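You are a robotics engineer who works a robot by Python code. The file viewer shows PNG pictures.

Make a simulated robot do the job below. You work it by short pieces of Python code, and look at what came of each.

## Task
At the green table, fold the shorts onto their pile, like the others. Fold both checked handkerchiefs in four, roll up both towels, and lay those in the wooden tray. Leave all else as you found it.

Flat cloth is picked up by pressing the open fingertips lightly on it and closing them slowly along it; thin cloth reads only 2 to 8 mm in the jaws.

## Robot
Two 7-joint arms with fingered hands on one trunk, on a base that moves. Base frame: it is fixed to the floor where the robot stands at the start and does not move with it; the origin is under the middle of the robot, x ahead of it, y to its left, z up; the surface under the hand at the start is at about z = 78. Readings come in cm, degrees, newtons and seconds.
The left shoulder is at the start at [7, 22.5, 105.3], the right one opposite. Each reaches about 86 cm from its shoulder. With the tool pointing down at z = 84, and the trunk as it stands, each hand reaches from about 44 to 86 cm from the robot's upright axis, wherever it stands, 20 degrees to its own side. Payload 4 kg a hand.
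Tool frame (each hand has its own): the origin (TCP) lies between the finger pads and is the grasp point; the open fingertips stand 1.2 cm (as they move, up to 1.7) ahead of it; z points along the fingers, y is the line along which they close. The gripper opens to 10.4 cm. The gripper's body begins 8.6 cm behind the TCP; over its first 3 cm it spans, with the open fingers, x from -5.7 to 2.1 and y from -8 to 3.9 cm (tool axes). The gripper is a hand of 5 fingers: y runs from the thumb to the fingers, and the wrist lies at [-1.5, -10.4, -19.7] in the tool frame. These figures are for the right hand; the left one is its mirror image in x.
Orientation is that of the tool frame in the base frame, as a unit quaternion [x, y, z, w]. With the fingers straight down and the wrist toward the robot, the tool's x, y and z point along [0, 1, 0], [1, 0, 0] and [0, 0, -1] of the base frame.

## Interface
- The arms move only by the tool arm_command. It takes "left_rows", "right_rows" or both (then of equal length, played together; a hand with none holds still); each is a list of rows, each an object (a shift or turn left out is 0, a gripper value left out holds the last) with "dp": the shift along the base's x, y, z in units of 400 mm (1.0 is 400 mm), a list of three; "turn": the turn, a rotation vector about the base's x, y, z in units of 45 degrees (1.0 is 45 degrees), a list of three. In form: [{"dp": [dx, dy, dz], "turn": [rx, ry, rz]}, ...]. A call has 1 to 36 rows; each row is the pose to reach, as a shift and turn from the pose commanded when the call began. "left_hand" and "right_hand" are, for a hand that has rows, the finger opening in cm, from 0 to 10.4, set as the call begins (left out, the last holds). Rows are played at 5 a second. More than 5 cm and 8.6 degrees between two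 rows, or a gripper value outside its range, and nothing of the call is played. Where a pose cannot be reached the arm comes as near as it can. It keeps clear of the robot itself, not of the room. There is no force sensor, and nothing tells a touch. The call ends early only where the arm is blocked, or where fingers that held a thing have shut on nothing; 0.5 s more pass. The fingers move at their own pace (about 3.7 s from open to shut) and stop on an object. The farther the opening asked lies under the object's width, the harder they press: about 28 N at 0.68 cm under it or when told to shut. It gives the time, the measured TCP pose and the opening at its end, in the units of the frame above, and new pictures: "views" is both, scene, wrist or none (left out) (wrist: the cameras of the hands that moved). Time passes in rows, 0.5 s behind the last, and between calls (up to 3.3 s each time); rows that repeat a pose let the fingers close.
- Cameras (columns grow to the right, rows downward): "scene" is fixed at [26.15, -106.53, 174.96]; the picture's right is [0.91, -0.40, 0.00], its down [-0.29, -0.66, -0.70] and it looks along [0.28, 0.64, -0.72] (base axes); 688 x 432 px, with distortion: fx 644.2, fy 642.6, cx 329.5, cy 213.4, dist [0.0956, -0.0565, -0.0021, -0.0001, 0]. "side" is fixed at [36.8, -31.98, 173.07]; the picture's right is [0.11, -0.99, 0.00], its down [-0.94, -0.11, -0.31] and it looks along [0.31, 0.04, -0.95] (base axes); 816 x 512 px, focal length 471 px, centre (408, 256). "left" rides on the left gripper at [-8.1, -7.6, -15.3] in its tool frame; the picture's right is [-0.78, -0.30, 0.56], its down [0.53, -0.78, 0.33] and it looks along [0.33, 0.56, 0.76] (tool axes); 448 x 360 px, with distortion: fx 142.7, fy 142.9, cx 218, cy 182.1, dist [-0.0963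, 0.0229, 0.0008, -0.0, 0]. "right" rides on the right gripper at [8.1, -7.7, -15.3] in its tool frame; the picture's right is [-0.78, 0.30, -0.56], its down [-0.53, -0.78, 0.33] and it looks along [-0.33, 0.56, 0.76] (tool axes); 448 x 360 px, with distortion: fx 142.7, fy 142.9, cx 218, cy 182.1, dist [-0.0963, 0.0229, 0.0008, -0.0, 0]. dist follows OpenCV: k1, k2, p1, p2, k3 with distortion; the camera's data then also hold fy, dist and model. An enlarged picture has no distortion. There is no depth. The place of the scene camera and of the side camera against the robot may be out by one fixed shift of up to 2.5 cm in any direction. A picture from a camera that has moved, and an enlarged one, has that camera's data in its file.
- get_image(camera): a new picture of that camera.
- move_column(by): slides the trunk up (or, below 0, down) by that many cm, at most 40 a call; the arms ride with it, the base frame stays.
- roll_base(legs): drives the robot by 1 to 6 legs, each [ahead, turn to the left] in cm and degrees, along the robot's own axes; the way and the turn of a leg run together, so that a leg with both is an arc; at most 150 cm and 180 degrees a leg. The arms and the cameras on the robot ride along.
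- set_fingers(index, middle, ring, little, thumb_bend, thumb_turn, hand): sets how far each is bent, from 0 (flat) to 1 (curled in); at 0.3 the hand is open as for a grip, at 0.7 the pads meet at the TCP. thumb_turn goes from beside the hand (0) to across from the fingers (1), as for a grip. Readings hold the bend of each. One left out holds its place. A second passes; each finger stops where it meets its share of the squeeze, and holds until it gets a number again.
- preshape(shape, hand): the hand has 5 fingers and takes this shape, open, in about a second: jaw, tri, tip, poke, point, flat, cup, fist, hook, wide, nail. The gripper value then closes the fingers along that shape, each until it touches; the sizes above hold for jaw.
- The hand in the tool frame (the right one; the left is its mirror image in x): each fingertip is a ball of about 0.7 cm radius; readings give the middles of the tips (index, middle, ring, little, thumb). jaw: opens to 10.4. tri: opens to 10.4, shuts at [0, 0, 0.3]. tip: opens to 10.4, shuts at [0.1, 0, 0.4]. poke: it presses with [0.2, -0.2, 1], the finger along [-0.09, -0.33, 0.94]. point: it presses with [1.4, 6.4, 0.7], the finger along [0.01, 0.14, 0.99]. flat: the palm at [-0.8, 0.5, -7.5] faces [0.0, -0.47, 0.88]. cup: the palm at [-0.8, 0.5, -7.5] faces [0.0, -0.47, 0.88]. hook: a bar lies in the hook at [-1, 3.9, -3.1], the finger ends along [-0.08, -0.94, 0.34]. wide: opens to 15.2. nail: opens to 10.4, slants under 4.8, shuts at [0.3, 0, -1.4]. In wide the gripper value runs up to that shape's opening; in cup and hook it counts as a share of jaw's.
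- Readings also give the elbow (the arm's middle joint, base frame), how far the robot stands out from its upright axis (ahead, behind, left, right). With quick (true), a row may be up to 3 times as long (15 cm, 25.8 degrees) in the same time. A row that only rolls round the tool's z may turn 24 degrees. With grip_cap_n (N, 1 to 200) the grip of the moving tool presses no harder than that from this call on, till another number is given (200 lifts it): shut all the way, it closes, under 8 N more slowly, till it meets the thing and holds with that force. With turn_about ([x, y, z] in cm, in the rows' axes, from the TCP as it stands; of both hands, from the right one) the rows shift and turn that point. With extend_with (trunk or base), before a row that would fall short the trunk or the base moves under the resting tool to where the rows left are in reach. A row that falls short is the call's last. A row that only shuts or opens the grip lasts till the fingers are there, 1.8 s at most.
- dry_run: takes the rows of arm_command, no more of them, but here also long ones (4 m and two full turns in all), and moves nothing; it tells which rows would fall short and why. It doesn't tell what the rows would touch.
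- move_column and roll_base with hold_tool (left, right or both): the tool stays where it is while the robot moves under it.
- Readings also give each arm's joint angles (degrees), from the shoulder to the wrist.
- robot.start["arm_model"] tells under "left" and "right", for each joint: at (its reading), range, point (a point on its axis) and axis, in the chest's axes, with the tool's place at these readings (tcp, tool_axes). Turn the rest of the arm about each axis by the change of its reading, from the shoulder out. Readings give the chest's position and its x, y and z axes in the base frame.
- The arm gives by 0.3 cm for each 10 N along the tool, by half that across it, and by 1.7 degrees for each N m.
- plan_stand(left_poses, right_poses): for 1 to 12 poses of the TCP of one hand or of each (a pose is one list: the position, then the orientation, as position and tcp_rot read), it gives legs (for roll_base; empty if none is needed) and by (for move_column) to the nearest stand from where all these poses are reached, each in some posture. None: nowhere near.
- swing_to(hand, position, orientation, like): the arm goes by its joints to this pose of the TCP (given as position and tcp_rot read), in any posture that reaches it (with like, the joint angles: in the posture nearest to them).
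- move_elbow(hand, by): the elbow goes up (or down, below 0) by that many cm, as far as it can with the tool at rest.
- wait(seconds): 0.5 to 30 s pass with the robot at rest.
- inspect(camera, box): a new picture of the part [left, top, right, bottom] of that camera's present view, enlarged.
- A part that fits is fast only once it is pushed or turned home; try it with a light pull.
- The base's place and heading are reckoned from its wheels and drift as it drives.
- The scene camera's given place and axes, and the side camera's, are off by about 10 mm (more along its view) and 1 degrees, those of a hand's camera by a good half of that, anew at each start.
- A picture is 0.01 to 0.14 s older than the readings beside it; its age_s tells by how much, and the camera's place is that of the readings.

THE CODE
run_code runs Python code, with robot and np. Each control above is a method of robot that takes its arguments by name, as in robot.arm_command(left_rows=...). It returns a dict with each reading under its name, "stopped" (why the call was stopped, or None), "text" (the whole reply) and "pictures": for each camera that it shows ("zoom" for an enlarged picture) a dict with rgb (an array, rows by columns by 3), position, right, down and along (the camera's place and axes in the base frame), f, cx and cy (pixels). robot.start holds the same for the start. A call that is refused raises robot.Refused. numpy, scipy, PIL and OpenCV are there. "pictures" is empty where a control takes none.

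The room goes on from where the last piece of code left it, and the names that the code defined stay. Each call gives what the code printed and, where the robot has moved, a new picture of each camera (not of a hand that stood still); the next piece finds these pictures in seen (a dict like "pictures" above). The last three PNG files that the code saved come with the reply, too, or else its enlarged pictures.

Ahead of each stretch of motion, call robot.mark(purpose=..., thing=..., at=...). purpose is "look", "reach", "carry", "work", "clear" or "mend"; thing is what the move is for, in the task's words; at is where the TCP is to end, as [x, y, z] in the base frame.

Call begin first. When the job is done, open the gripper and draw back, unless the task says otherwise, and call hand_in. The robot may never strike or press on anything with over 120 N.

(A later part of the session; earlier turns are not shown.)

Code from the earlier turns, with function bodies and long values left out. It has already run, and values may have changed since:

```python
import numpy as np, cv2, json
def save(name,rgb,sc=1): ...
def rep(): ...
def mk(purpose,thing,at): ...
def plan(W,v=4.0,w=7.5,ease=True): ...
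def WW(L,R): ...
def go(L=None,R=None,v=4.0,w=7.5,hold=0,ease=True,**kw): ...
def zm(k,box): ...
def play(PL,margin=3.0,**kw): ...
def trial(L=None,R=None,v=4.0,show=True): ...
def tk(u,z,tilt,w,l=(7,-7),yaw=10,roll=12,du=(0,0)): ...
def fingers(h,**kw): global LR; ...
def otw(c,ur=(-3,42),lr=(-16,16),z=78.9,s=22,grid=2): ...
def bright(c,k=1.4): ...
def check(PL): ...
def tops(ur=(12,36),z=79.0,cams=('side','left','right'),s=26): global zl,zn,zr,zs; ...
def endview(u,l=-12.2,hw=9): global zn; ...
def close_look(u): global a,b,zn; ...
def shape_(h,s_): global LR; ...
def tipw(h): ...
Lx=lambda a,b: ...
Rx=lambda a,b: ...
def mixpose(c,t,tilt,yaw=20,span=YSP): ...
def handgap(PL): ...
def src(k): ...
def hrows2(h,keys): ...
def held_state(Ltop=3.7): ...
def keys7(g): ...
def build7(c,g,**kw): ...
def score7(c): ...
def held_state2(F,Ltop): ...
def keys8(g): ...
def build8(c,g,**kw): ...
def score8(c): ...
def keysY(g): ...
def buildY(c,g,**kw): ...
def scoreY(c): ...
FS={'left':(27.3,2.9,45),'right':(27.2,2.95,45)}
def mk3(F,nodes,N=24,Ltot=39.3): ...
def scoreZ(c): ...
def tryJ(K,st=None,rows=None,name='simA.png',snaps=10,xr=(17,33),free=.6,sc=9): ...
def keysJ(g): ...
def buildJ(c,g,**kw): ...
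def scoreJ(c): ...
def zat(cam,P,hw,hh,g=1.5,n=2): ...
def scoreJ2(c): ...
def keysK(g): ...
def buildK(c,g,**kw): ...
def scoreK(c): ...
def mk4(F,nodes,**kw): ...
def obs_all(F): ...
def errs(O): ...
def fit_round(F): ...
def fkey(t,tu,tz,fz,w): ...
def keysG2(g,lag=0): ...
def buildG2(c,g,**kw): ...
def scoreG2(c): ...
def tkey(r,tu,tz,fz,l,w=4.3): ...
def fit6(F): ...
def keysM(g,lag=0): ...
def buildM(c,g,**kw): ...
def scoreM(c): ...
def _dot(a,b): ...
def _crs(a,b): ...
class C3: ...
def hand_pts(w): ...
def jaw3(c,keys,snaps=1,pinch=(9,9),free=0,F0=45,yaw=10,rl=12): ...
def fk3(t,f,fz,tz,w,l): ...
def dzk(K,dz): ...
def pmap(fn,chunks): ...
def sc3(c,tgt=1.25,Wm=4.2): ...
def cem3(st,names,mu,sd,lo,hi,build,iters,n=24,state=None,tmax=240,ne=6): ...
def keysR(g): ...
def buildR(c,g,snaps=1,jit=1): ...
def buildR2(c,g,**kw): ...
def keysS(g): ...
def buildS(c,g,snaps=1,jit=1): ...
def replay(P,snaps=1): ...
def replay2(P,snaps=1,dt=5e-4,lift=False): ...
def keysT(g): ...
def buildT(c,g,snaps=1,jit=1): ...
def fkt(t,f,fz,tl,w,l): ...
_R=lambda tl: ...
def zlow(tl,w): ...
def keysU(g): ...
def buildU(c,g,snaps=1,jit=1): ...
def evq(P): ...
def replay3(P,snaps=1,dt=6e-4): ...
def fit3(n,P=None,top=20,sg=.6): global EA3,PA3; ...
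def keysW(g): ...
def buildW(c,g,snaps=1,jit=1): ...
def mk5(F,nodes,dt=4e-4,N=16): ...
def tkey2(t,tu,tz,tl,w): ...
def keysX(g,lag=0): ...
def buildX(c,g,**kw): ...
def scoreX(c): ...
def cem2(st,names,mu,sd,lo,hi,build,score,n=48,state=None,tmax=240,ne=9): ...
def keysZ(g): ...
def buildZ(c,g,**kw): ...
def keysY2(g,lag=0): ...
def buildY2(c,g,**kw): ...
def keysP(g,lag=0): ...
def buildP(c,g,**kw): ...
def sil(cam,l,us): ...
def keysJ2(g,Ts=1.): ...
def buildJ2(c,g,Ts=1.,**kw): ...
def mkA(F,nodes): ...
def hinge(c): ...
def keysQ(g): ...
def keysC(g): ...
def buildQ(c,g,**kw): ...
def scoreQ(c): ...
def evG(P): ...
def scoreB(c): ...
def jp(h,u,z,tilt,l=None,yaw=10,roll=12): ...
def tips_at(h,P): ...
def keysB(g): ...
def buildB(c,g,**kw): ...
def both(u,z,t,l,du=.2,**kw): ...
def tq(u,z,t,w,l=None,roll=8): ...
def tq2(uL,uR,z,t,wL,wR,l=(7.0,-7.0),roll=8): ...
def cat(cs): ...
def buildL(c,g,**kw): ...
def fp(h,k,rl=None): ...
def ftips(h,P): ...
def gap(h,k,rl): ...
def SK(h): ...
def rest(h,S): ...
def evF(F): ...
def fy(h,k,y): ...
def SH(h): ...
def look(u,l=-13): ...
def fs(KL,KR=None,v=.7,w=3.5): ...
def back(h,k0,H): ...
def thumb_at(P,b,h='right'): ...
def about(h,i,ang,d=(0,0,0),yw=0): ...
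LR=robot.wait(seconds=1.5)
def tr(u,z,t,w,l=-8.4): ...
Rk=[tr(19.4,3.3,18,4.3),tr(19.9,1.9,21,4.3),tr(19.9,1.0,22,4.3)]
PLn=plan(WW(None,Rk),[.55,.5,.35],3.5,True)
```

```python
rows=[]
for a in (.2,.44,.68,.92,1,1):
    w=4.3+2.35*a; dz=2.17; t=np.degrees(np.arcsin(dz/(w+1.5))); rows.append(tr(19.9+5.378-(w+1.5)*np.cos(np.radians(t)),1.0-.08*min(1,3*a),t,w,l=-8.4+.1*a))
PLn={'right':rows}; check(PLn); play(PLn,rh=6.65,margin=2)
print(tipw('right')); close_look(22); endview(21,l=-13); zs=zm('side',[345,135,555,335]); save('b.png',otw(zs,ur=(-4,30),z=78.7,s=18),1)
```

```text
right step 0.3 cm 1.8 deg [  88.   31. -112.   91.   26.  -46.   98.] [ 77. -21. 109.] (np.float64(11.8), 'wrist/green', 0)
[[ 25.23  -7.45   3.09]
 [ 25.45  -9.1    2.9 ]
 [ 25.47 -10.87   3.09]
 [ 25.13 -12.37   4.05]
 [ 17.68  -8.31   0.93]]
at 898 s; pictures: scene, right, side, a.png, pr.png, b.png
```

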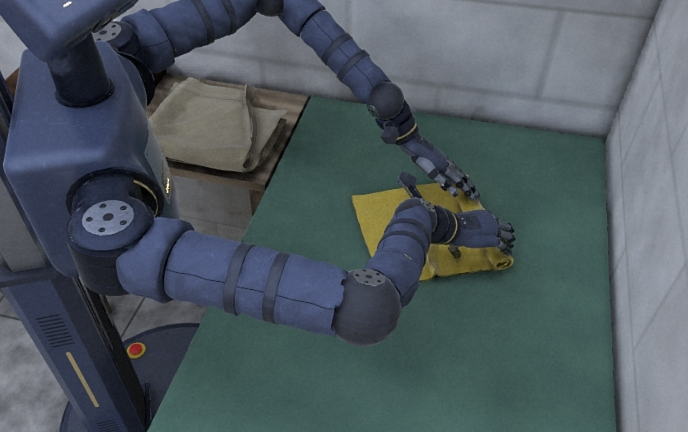

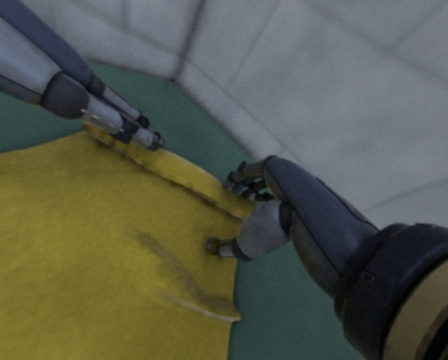

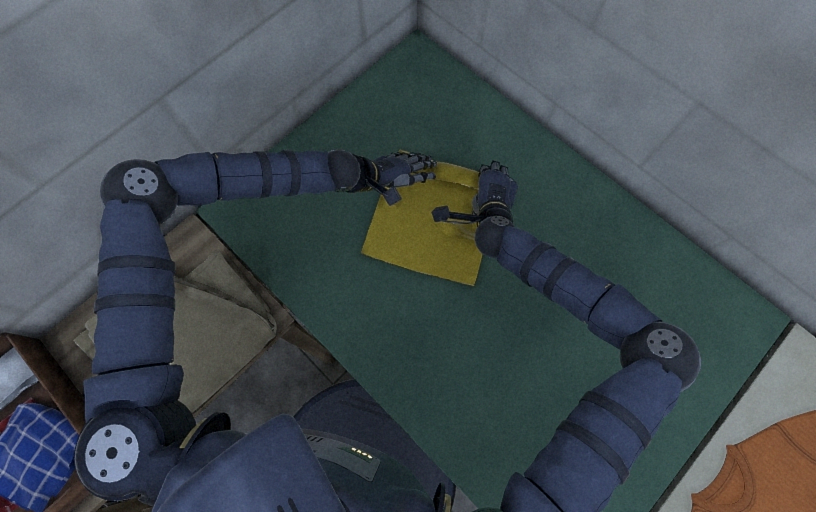

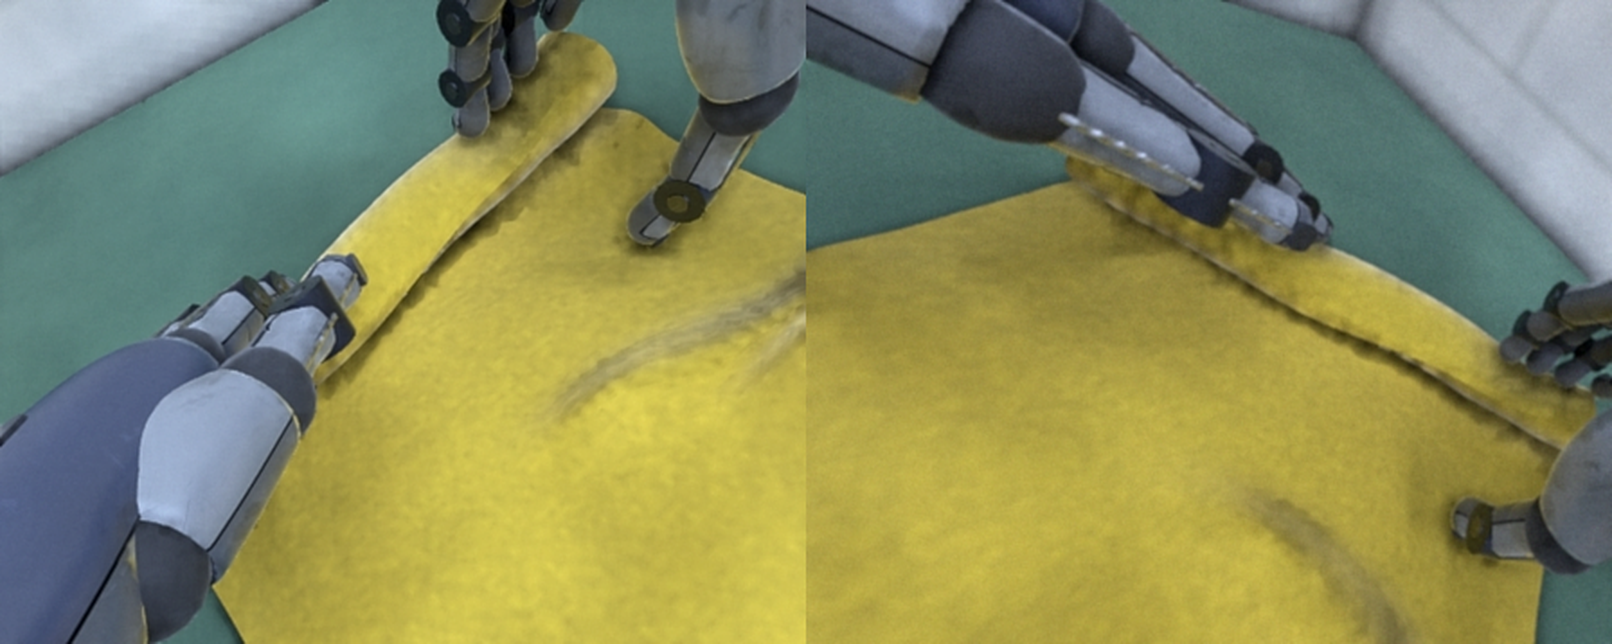

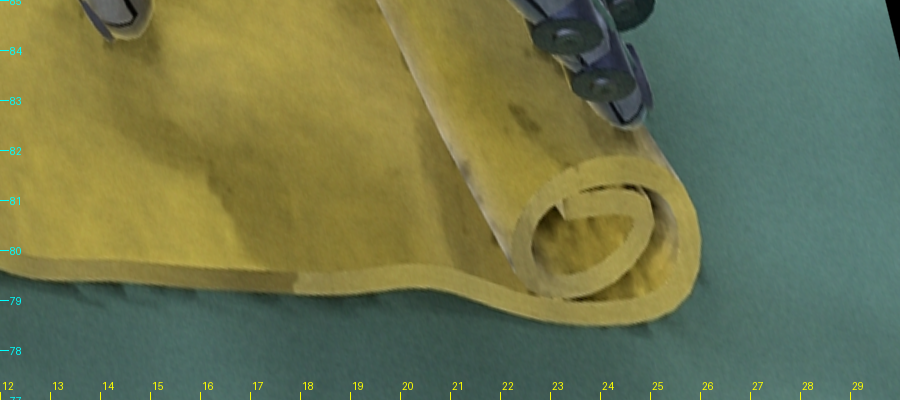

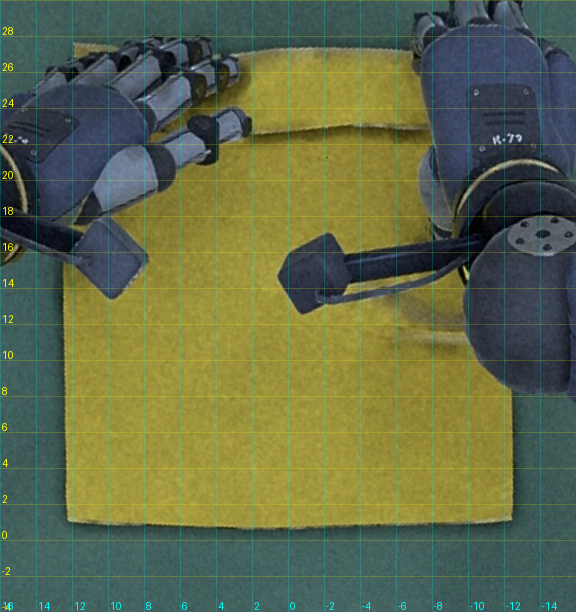

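```python
Rk=[tr(17.8,1.9,15,6.65,l=-8.3),tr(16.5,3.4,14,6.65,l=-8.4),tr(9,3.8,14,6.65,l=-8.8),tr(4.6,2.6,14,6.65,l=-9),tr(4.4,.93,14,6.65,l=-9),tr(2.2,.93,14,6.65,l=-8.7)]
V=[.6,1.3,2.5,2,.6,.45]; trial(R=Rk,v=V)
mk('mend','smooth the yellow towel',Rk[-1][0])
go(R=Rk,v=V,margin=2)
rep(); print(tipw('right')); endview(21,l=-13); zs=zm('side',[345,135,555,335]); save('b.png',otw(zs,ur=(-4,30),z=78.7,s=18),1); zc=zm('scene',[340,160,560,300]); save('a.png',bright(zc,1.2),1.3)
```

```text
18 rows: every row is in reach
    right [  86.   42. -115.  123.   16.  -67.  108.] [ 76. -27. 108.] (np.float64(13.3), 'cam/green', 0)
left [78.51 29.25 79.93] ytr [  6.9  -2.7 -14.9] err [ 0.07  0.05 -0.08] w 0.0 q [  97.   27. -123.   85.   84.  -26.   50.] elb [ 43.  45. 114.]
right [77.31 11.03 80.45] ytr [31.5 14.7  7.2] err [ 0.06 -0.06 -0.12] w 6.55 q [  86.   42. -115.  123.   15.  -67.  108.] elb [ 76. -27. 108.]
stand [ 26.83  -4.35  28.03 110.69] t 902.2 stopped: None
[[ 10.01  -7.93   2.9 ]
 [ 10.25  -9.53   2.71]
 [ 10.3  -11.23   2.97]
 [ 10.22 -12.97   3.9 ]
 [  2.19  -8.86   0.96]]
at 902 s; pictures: scene, right, side, pr.png, b.png, a.png
```

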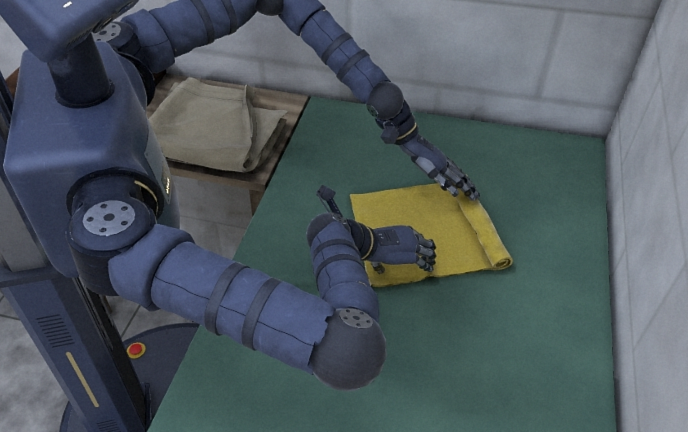

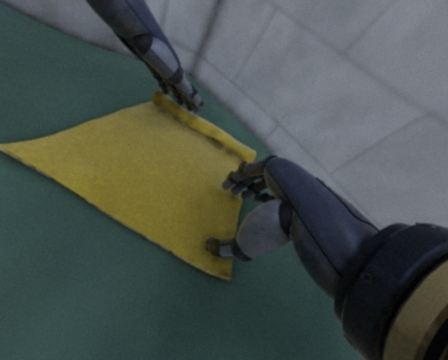

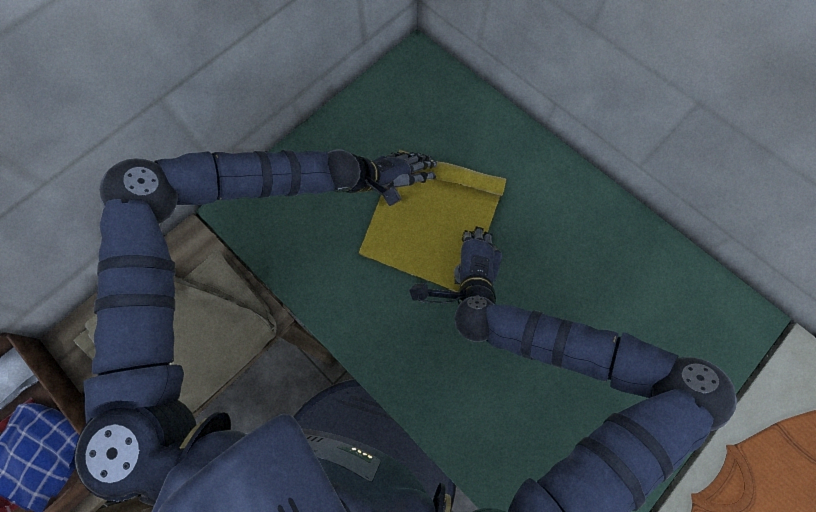

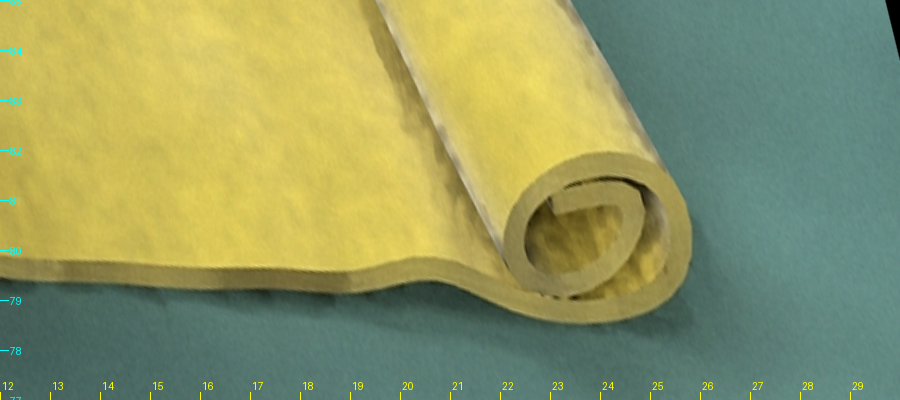

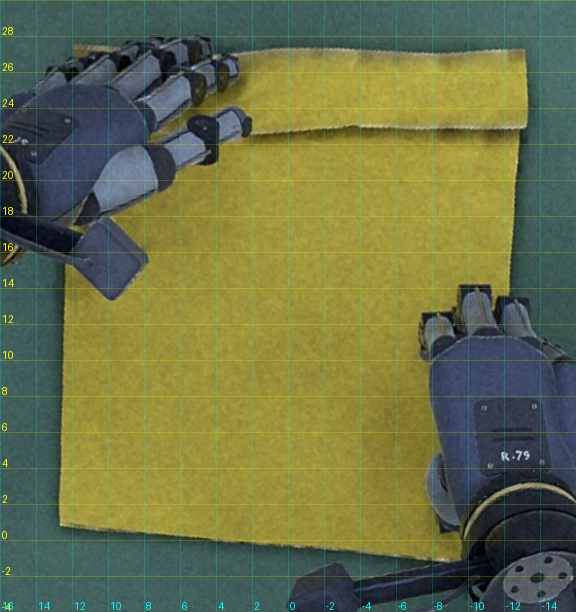

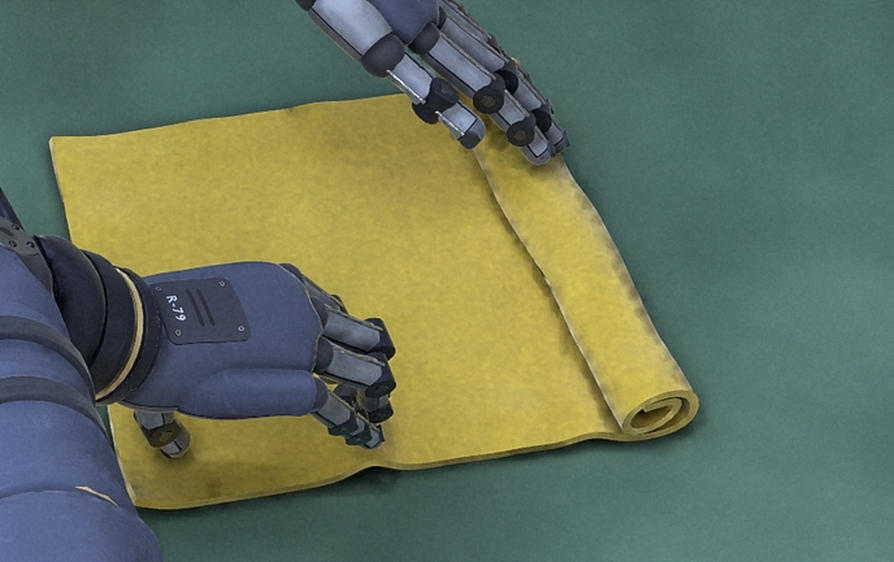

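```python
def keysE(c0,r,zc,th0=30,th1=40,press=.5,ztip=1.2,n=5,adv=None,grow=.035):
    rad=np.radians; D0=r-press+.73; s0=(zc+D0*np.cos(rad(th0))-ztip)/np.sin(rad(th0)); d1=s0-r*rad(th1-th0); K=[]
    for a in np.linspace(0,1,n+1):
        d=a*d1; th=th0+(th1-th0)*a; s=s0*(1-a); D=D0+grow*d; z=zc+grow*d
        K.append((c0-d+D*np.sin(rad(th))+s*np.cos(rad(th)),z+D*np.cos(rad(th))-s*np.sin(rad(th)),th,c0-d))
    return np.array(K)
KR=keysE(24.8,1.85,1.7); KL=keysE(24.7,1.85,1.6); print(KR.round(2),KL.round(2))
HL={'left':5.8,'right':-6.7}
mk('work','roll up the yellow towel',fp('right',KR[0])[0])
go(R=[tr(2.2,1.6,14,6.65,l=-8.7),tr(4.5,4.6,10,6.65,l=-8.7)],v=[.6,1.8],margin=2)
shape_('right','flat'); print(tipw('right'))
k0=KR[0]; Rk=[fy('right',(23.5,6.6,32),15),fy('right',(k0[0]+.5,4.6,33),17),fy('right',(k0[0]+1.1,2.2,31),22),fp('right',(k0[0]+.6,1.3,30)),fp('right',k0)]
V=[2.6,2.2,1.6,.9,.6]; trial(R=Rk+[fp('right',k) for k in KR[1:]],v=V+[1]*5)
```

```text
[[29.83  1.2  30.   24.8 ]
 [28.18  1.57 32.   23.94]
 [26.57  1.99 34.   23.09]
 [25.    2.46 36.   22.23]
 [23.46  2.99 38.   21.38]
 [21.95  3.56 40.   20.52]] [[29.55  1.2  30.   24.7 ]
 [27.99  1.55 32.   23.88]
 [26.45  1.95 34.   23.07]
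 [24.95  2.4  36.   22.25]
 [23.48  2.9  38.   21.44]
 [22.05  3.45 40.   20.62]]
[[ 17.09  -7.41   9.46]
 [ 18.32  -9.41   8.67]
 [ 17.86 -11.63   9.15]
 [ 15.63 -14.01   9.53]
 [ 12.61  -4.21  11.73]]
20 rows: every row is in reach
    right [  97.   38. -122.  100.   59.  -28.   68.] [ 76. -25. 113.] (np.float64(9.5), 'wrist/green', 9)
at 904 s; pictures: scene, right, side
```

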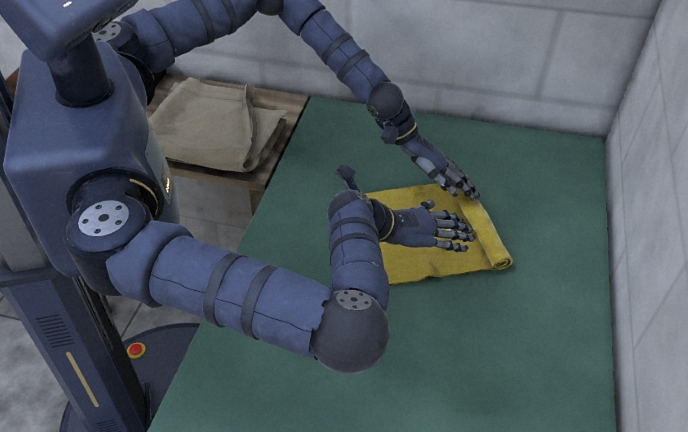

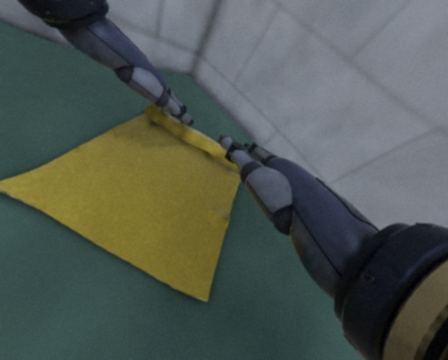

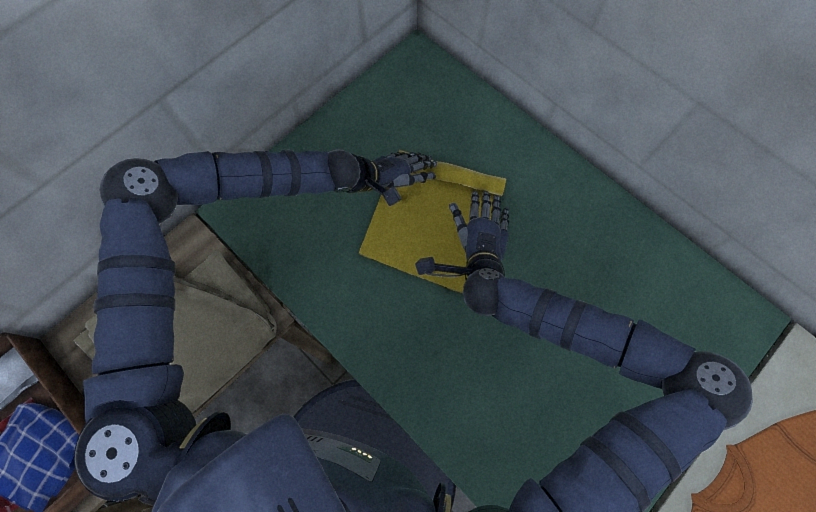

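```python
go(R=Rk,v=V,margin=2); FS['right']=tuple(k0[:3])
def back(h,k0,H=0):
    "lift off to the rear and go down behind the roll"
    u,z,s=FS[h]
    K=[(u+.55,z+.8,s-1.5),((u+k0[0])/2+1.3,z+.8,(s+k0[2])/2),(k0[0]+1.0,k0[1]+.9,k0[2]),(k0[0]+.5,k0[1]+.1,k0[2]),tuple(k0[:3])]
    go(**{h[0].upper():[fp(h,k) for k in K]},v=[1.1,1.9,1.6,1.0,.6],w=4.5,margin=2); FS[h]=tuple(k0[:3])
back('left',KL[0])
fs([tuple(k[:3]) for k in KL[1:4]],[tuple(k[:3]) for k in KR[1:4]],v=.9)
rep(); print(tipw('left'),tipw('right')); look(22)
```

```text
left [77.78 29.04 77.88] ytr [  5.1   5.1 -12.1] err [ 0.09  0.11 -0.13] w 0.0 q [  90.   31. -117.   92.   52.  -27.   70.] elb [ 41.  46. 110.]
right [84.7  15.64 77.96] ytr [49.8  5.2 12.1] err [ 0.06 -0.05 -0.12] w 0.0 q [  92.   36. -120.   94.   52.  -25.   70.] elb [ 76. -24. 111.]
stand [ 26.85  -4.35  28.03 110.74] t 911.1 stopped: None
[[23.3   3.01  3.19]
 [25.08  4.72  2.31]
 [25.06  7.    2.2 ]
 [23.83 10.14  2.73]
 [18.56  2.42  5.6 ]] [[ 23.3   -4.04   3.4 ]
 [ 25.09  -5.59   2.33]
 [ 25.07  -8.06   2.25]
 [ 23.84 -10.93   2.83]
 [ 18.45  -3.31   5.67]]
at 911 s; pictures: scene, right, left, side, a.png, pr.png, top.png
```

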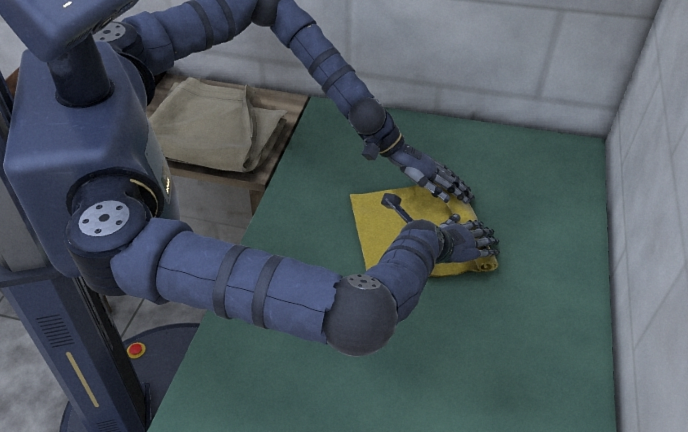

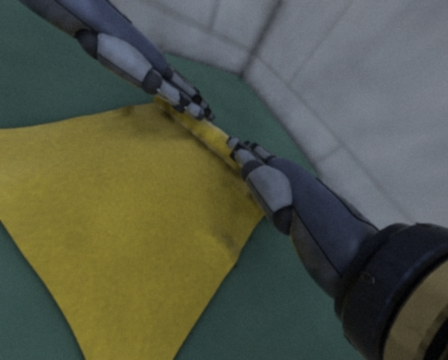

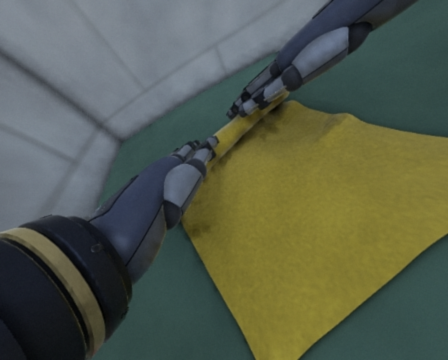

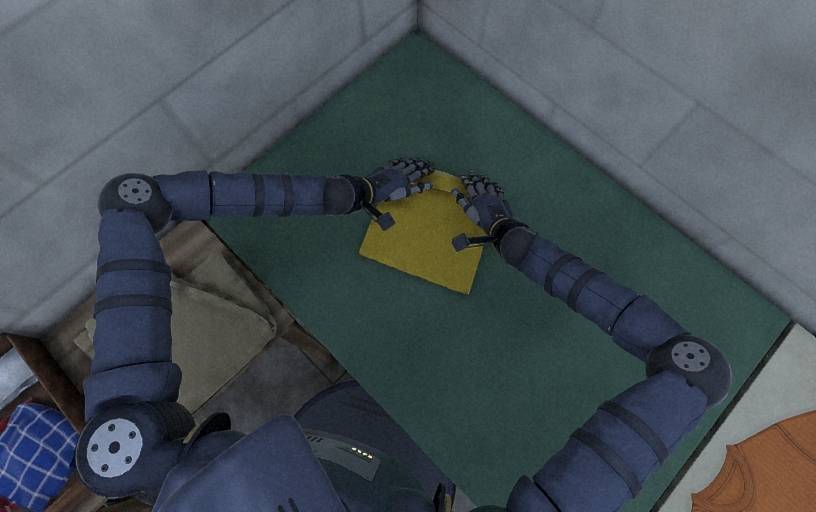

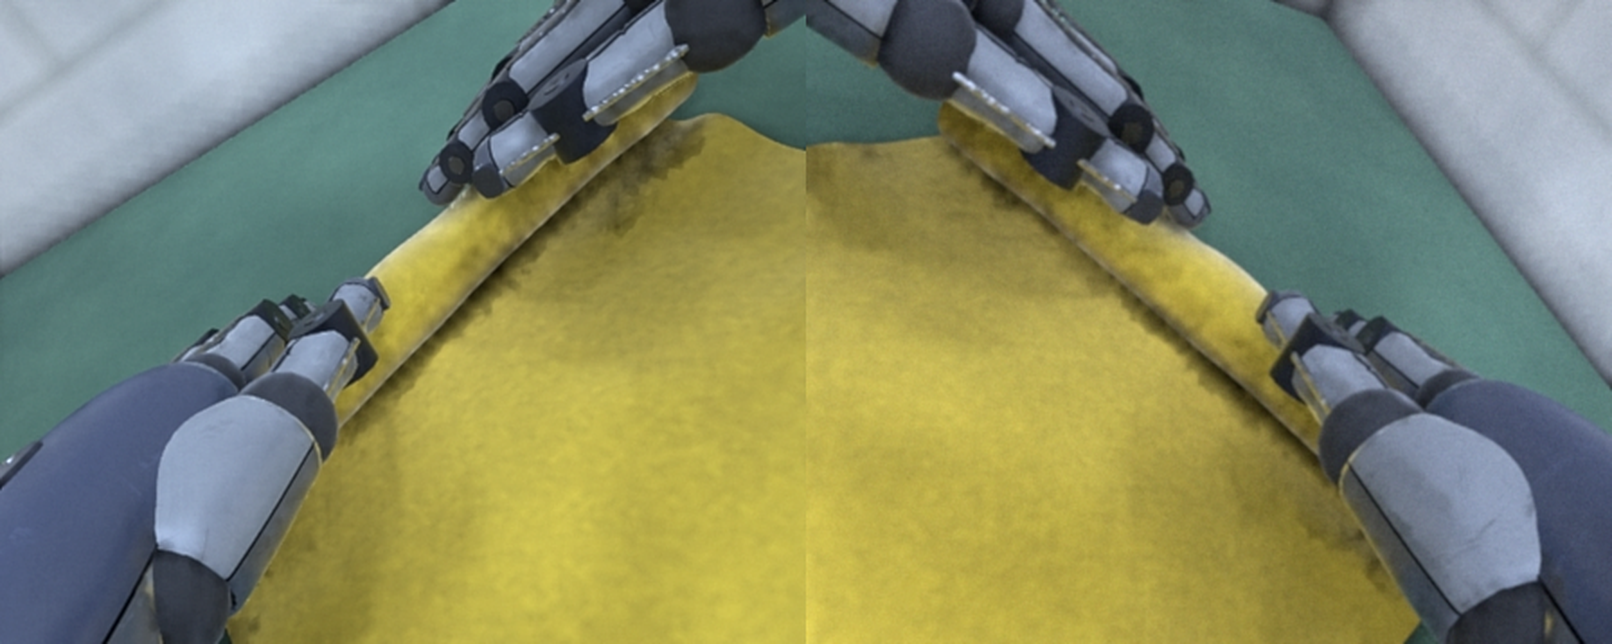

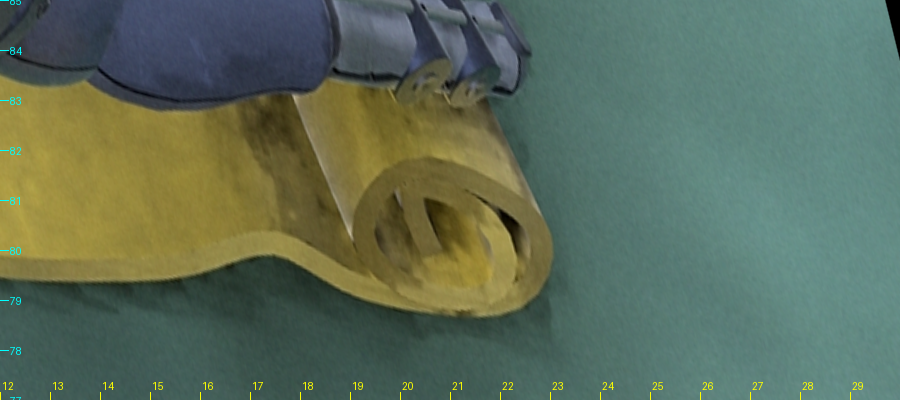

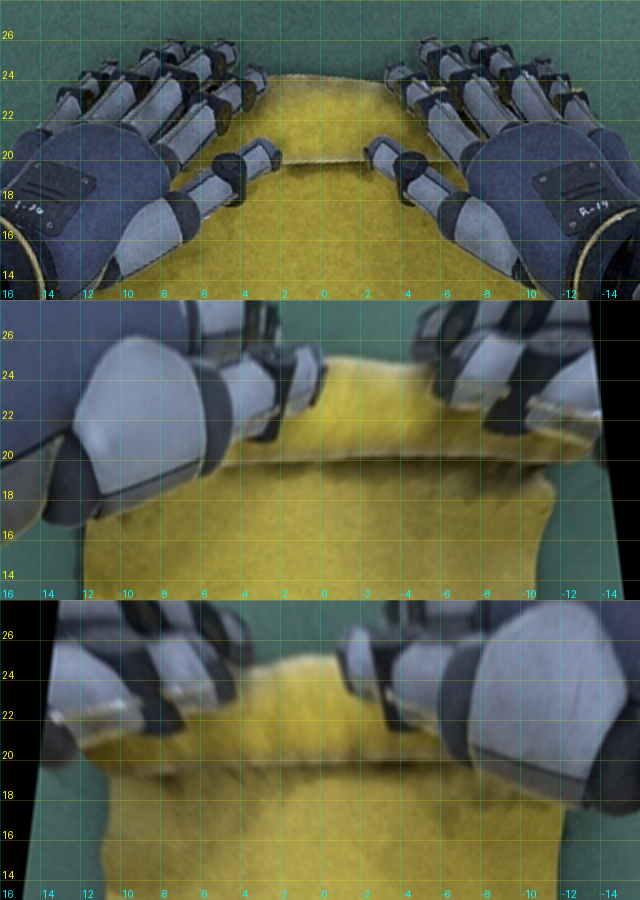

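```python
fs([(23.5,2.85,37),(22.1,3.25,37)],[(23.4,2.9,37),(21.8,3.3,37)],v=.8)
rep(); print(tipw('left'),tipw('right')); look(20)
```

```text
left [75.17 27.7  78.92] ytr [  5.3   4.  -12.7] err [ 0.04  0.11 -0.12] w 0.0 q [  91.   35. -116.   99.   50.  -31.   73.] elb [ 39.  47. 110.]
right [81.82 14.18 78.95] ytr [49.6  4.5 12.6] err [ 0.05 -0.01 -0.14] w 0.0 q [  93.   40. -118.  102.   48.  -29.   73.] elb [ 76. -26. 111.]
stand [ 26.84  -4.34  28.03 110.74] t 912.8 stopped: None
[[20.43  3.05  4.07]
 [22.2   4.76  3.15]
 [22.17  7.04  3.03]
 [20.96 10.18  3.57]
 [15.75  2.47  6.58]] [[ 20.12  -4.03   4.28]
 [ 21.9   -5.58   3.18]
 [ 21.88  -8.04   3.09]
 [ 20.65 -10.92   3.68]
 [ 15.3   -3.3    6.62]]
at 913 s; pictures: scene, right, left, side, a.png, pr.png, top.png
```

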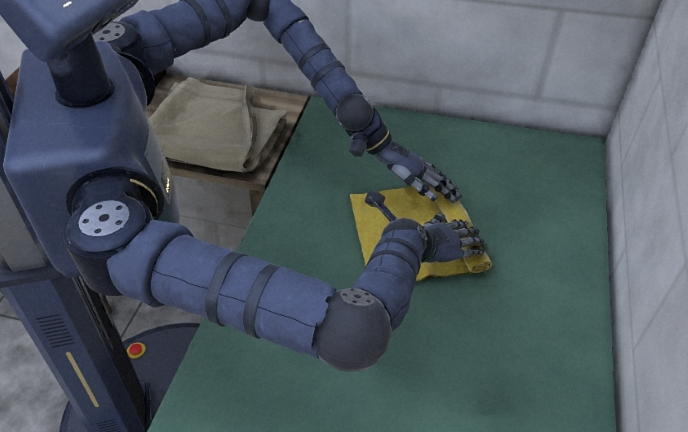

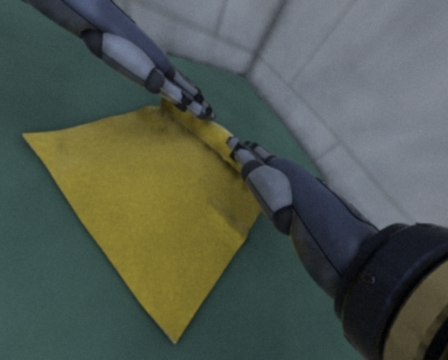

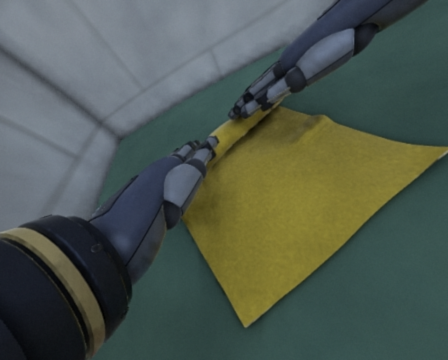

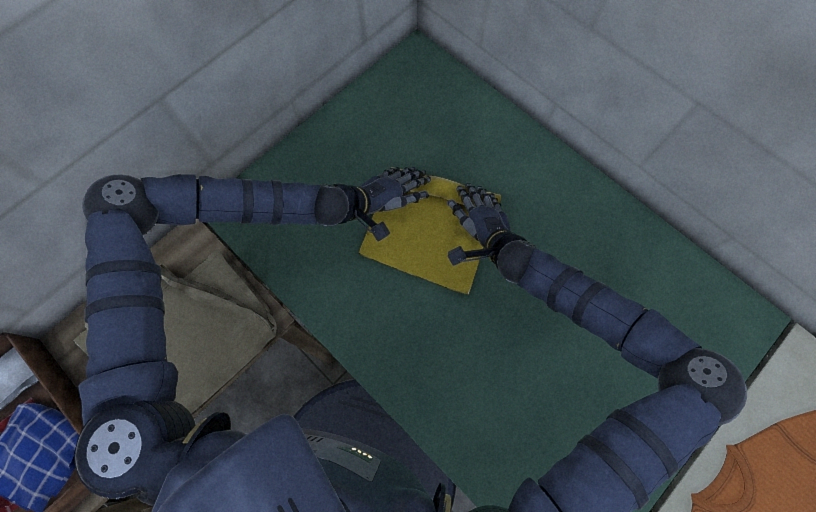

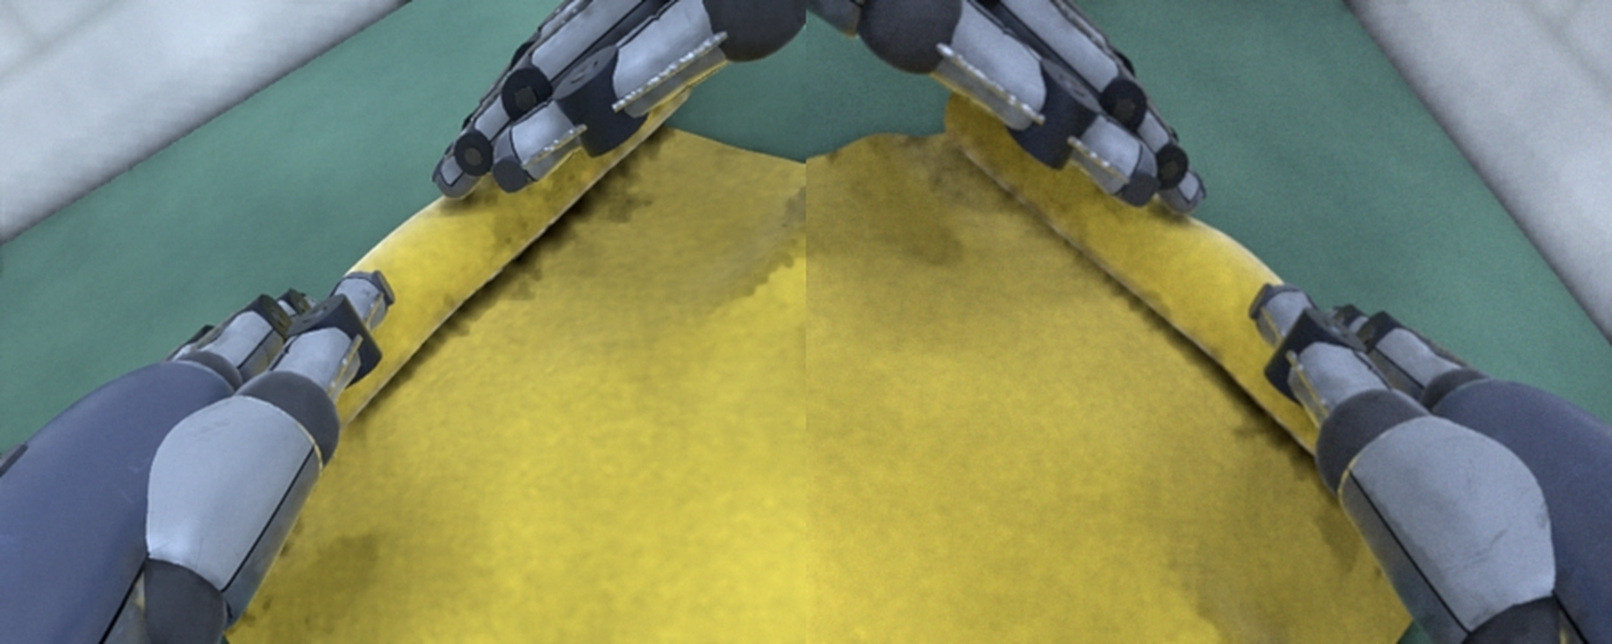

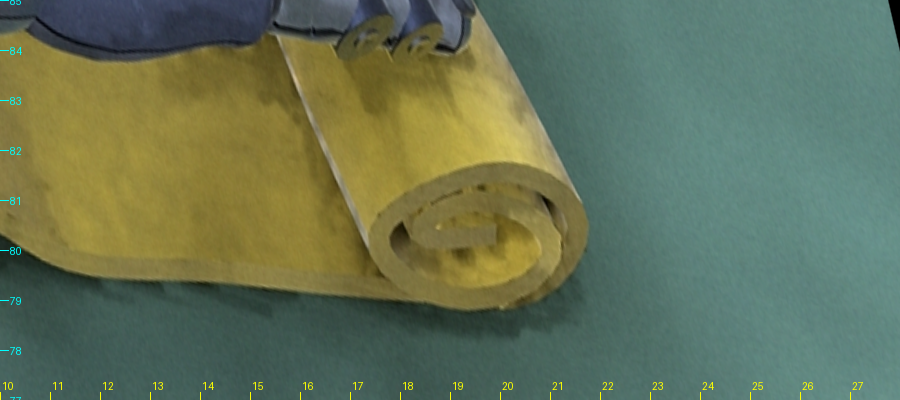

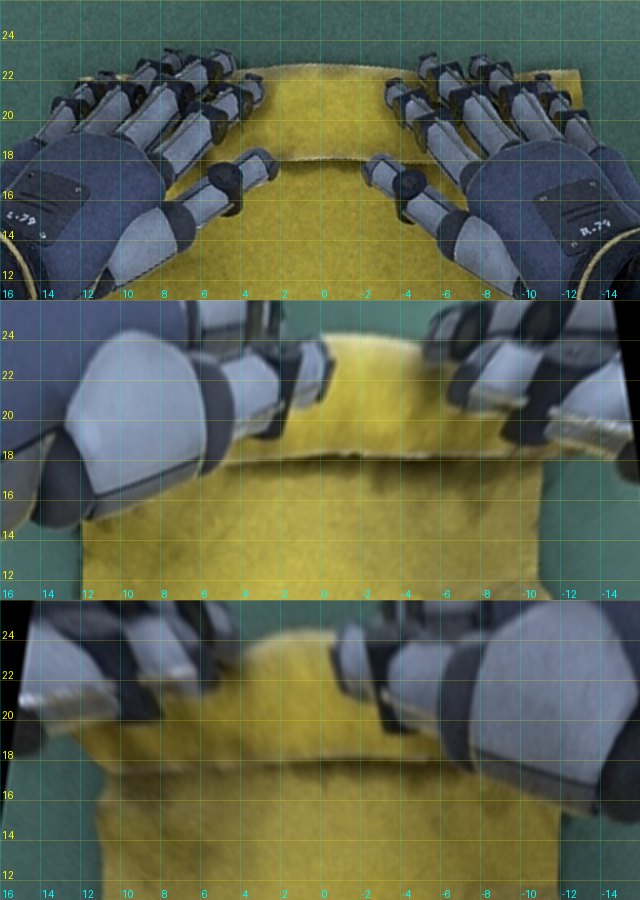

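```python
endview(9,l=-11.8); zs=zm('side',[345,135,555,335]); save('b.png',otw(zs,ur=(-5,26),z=78.7,s=20),1); tops(ur=(-3,20),z=78.8,cams=('left','right'),s=16)
```

```text
at 913 s; pictures: pr.png, b.png, top.png
```

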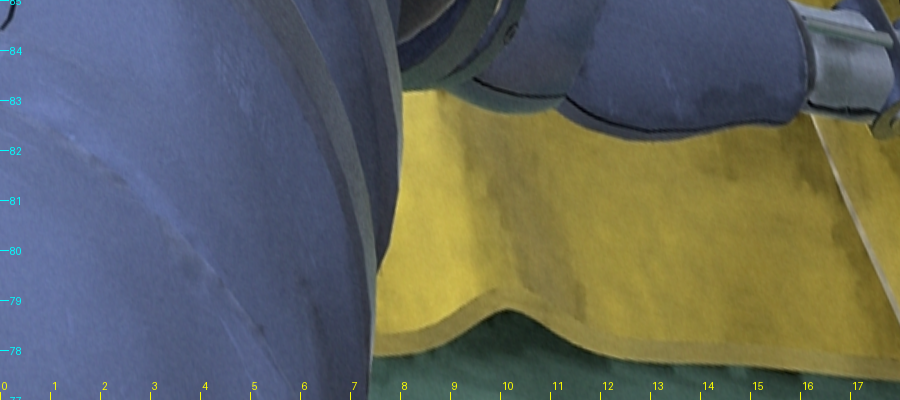

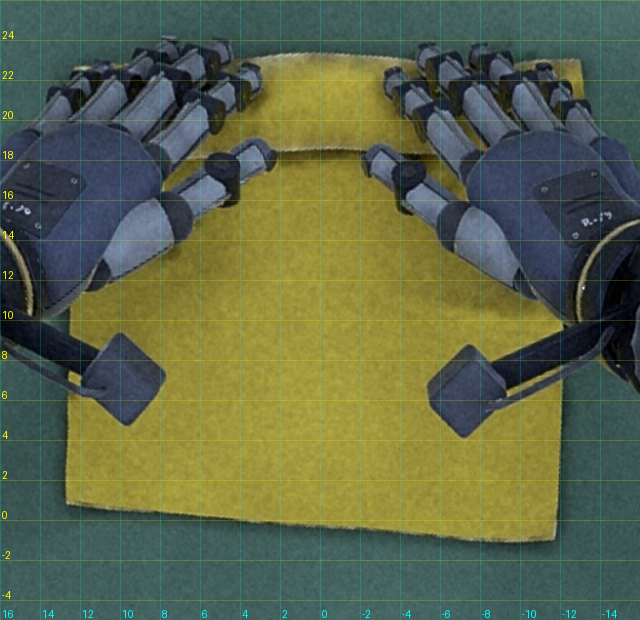

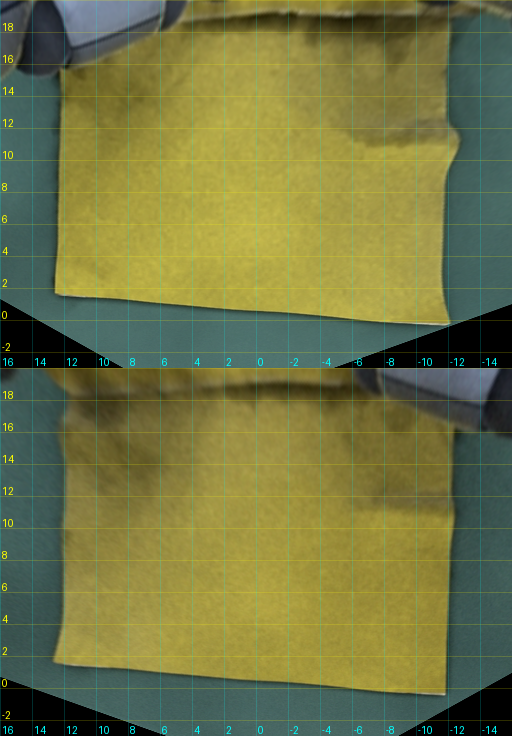

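```python
KR=keysE(20.3,2.05,1.75,th0=27,th1=36,press=.62); KL=keysE(20.3,2.05,1.75,th0=27,th1=36,press=.62); KL[1:,0]+=np.linspace(.05,.3,5); KL[-2:,1]-=[.05,.12]; KR[-2:,1]-=[.05,.12]; print(KR.round(2))
HL={'left':5.9,'right':-6.4}
trial([fp('left',k) for k in KL],[fp('right',k) for k in KR],v=1.2)
mk('work','roll up the yellow towel',fp('right',KR[-1])[0])
back('right',KR[0]); back('left',KL[0])
fs([tuple(k[:3]) for k in KL[1:]],[tuple(k[:3]) for k in KR[1:]],v=1.0)
rep(); look(15); zs=zm('side',[345,135,555,335]); save('a.png',otw(zs,ur=(-5,22),z=78.7,s=20),1)
```

```text
[[26.14  1.2  27.   20.3 ]
 [24.15  1.61 28.8  19.27]
 [22.2   2.08 30.6  18.25]
 [20.28  2.6  32.4  17.22]
 [18.39  3.14 34.2  16.2 ]
 [16.55  3.7  36.   15.17]]
16 rows: every row is in reach
    left [  87.   40. -111.  111.   38.  -40.   80.] [ 36.  49. 109.] (np.float64(5.3), 'elbow/wallL', 15)
    right [  88.   46. -113.  114.   38.  -38.   79.] [ 76. -29. 109.] (np.float64(8.4), 'cam/green', 5)
left [70.55 25.32 79.29] ytr [  4.7   5.  -12.1] err [ 0.09  0.04 -0.02] w 0.0 q [  87.   41. -111.  111.   39.  -40.   79.] elb [ 36.  49. 109.]
right [77.14 11.98 79.19] ytr [49.6  5.3 12.2] err [ 0.13 -0.07 -0.12] w 0.0 q [  88.   46. -112.  114.   38.  -38.   79.] elb [ 75. -30. 109.]
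stand [ 26.84  -4.37  28.03 110.64] t 919.8 stopped: None
at 920 s; pictures: scene, right, left, side, pr.png, top.png, a.png
```

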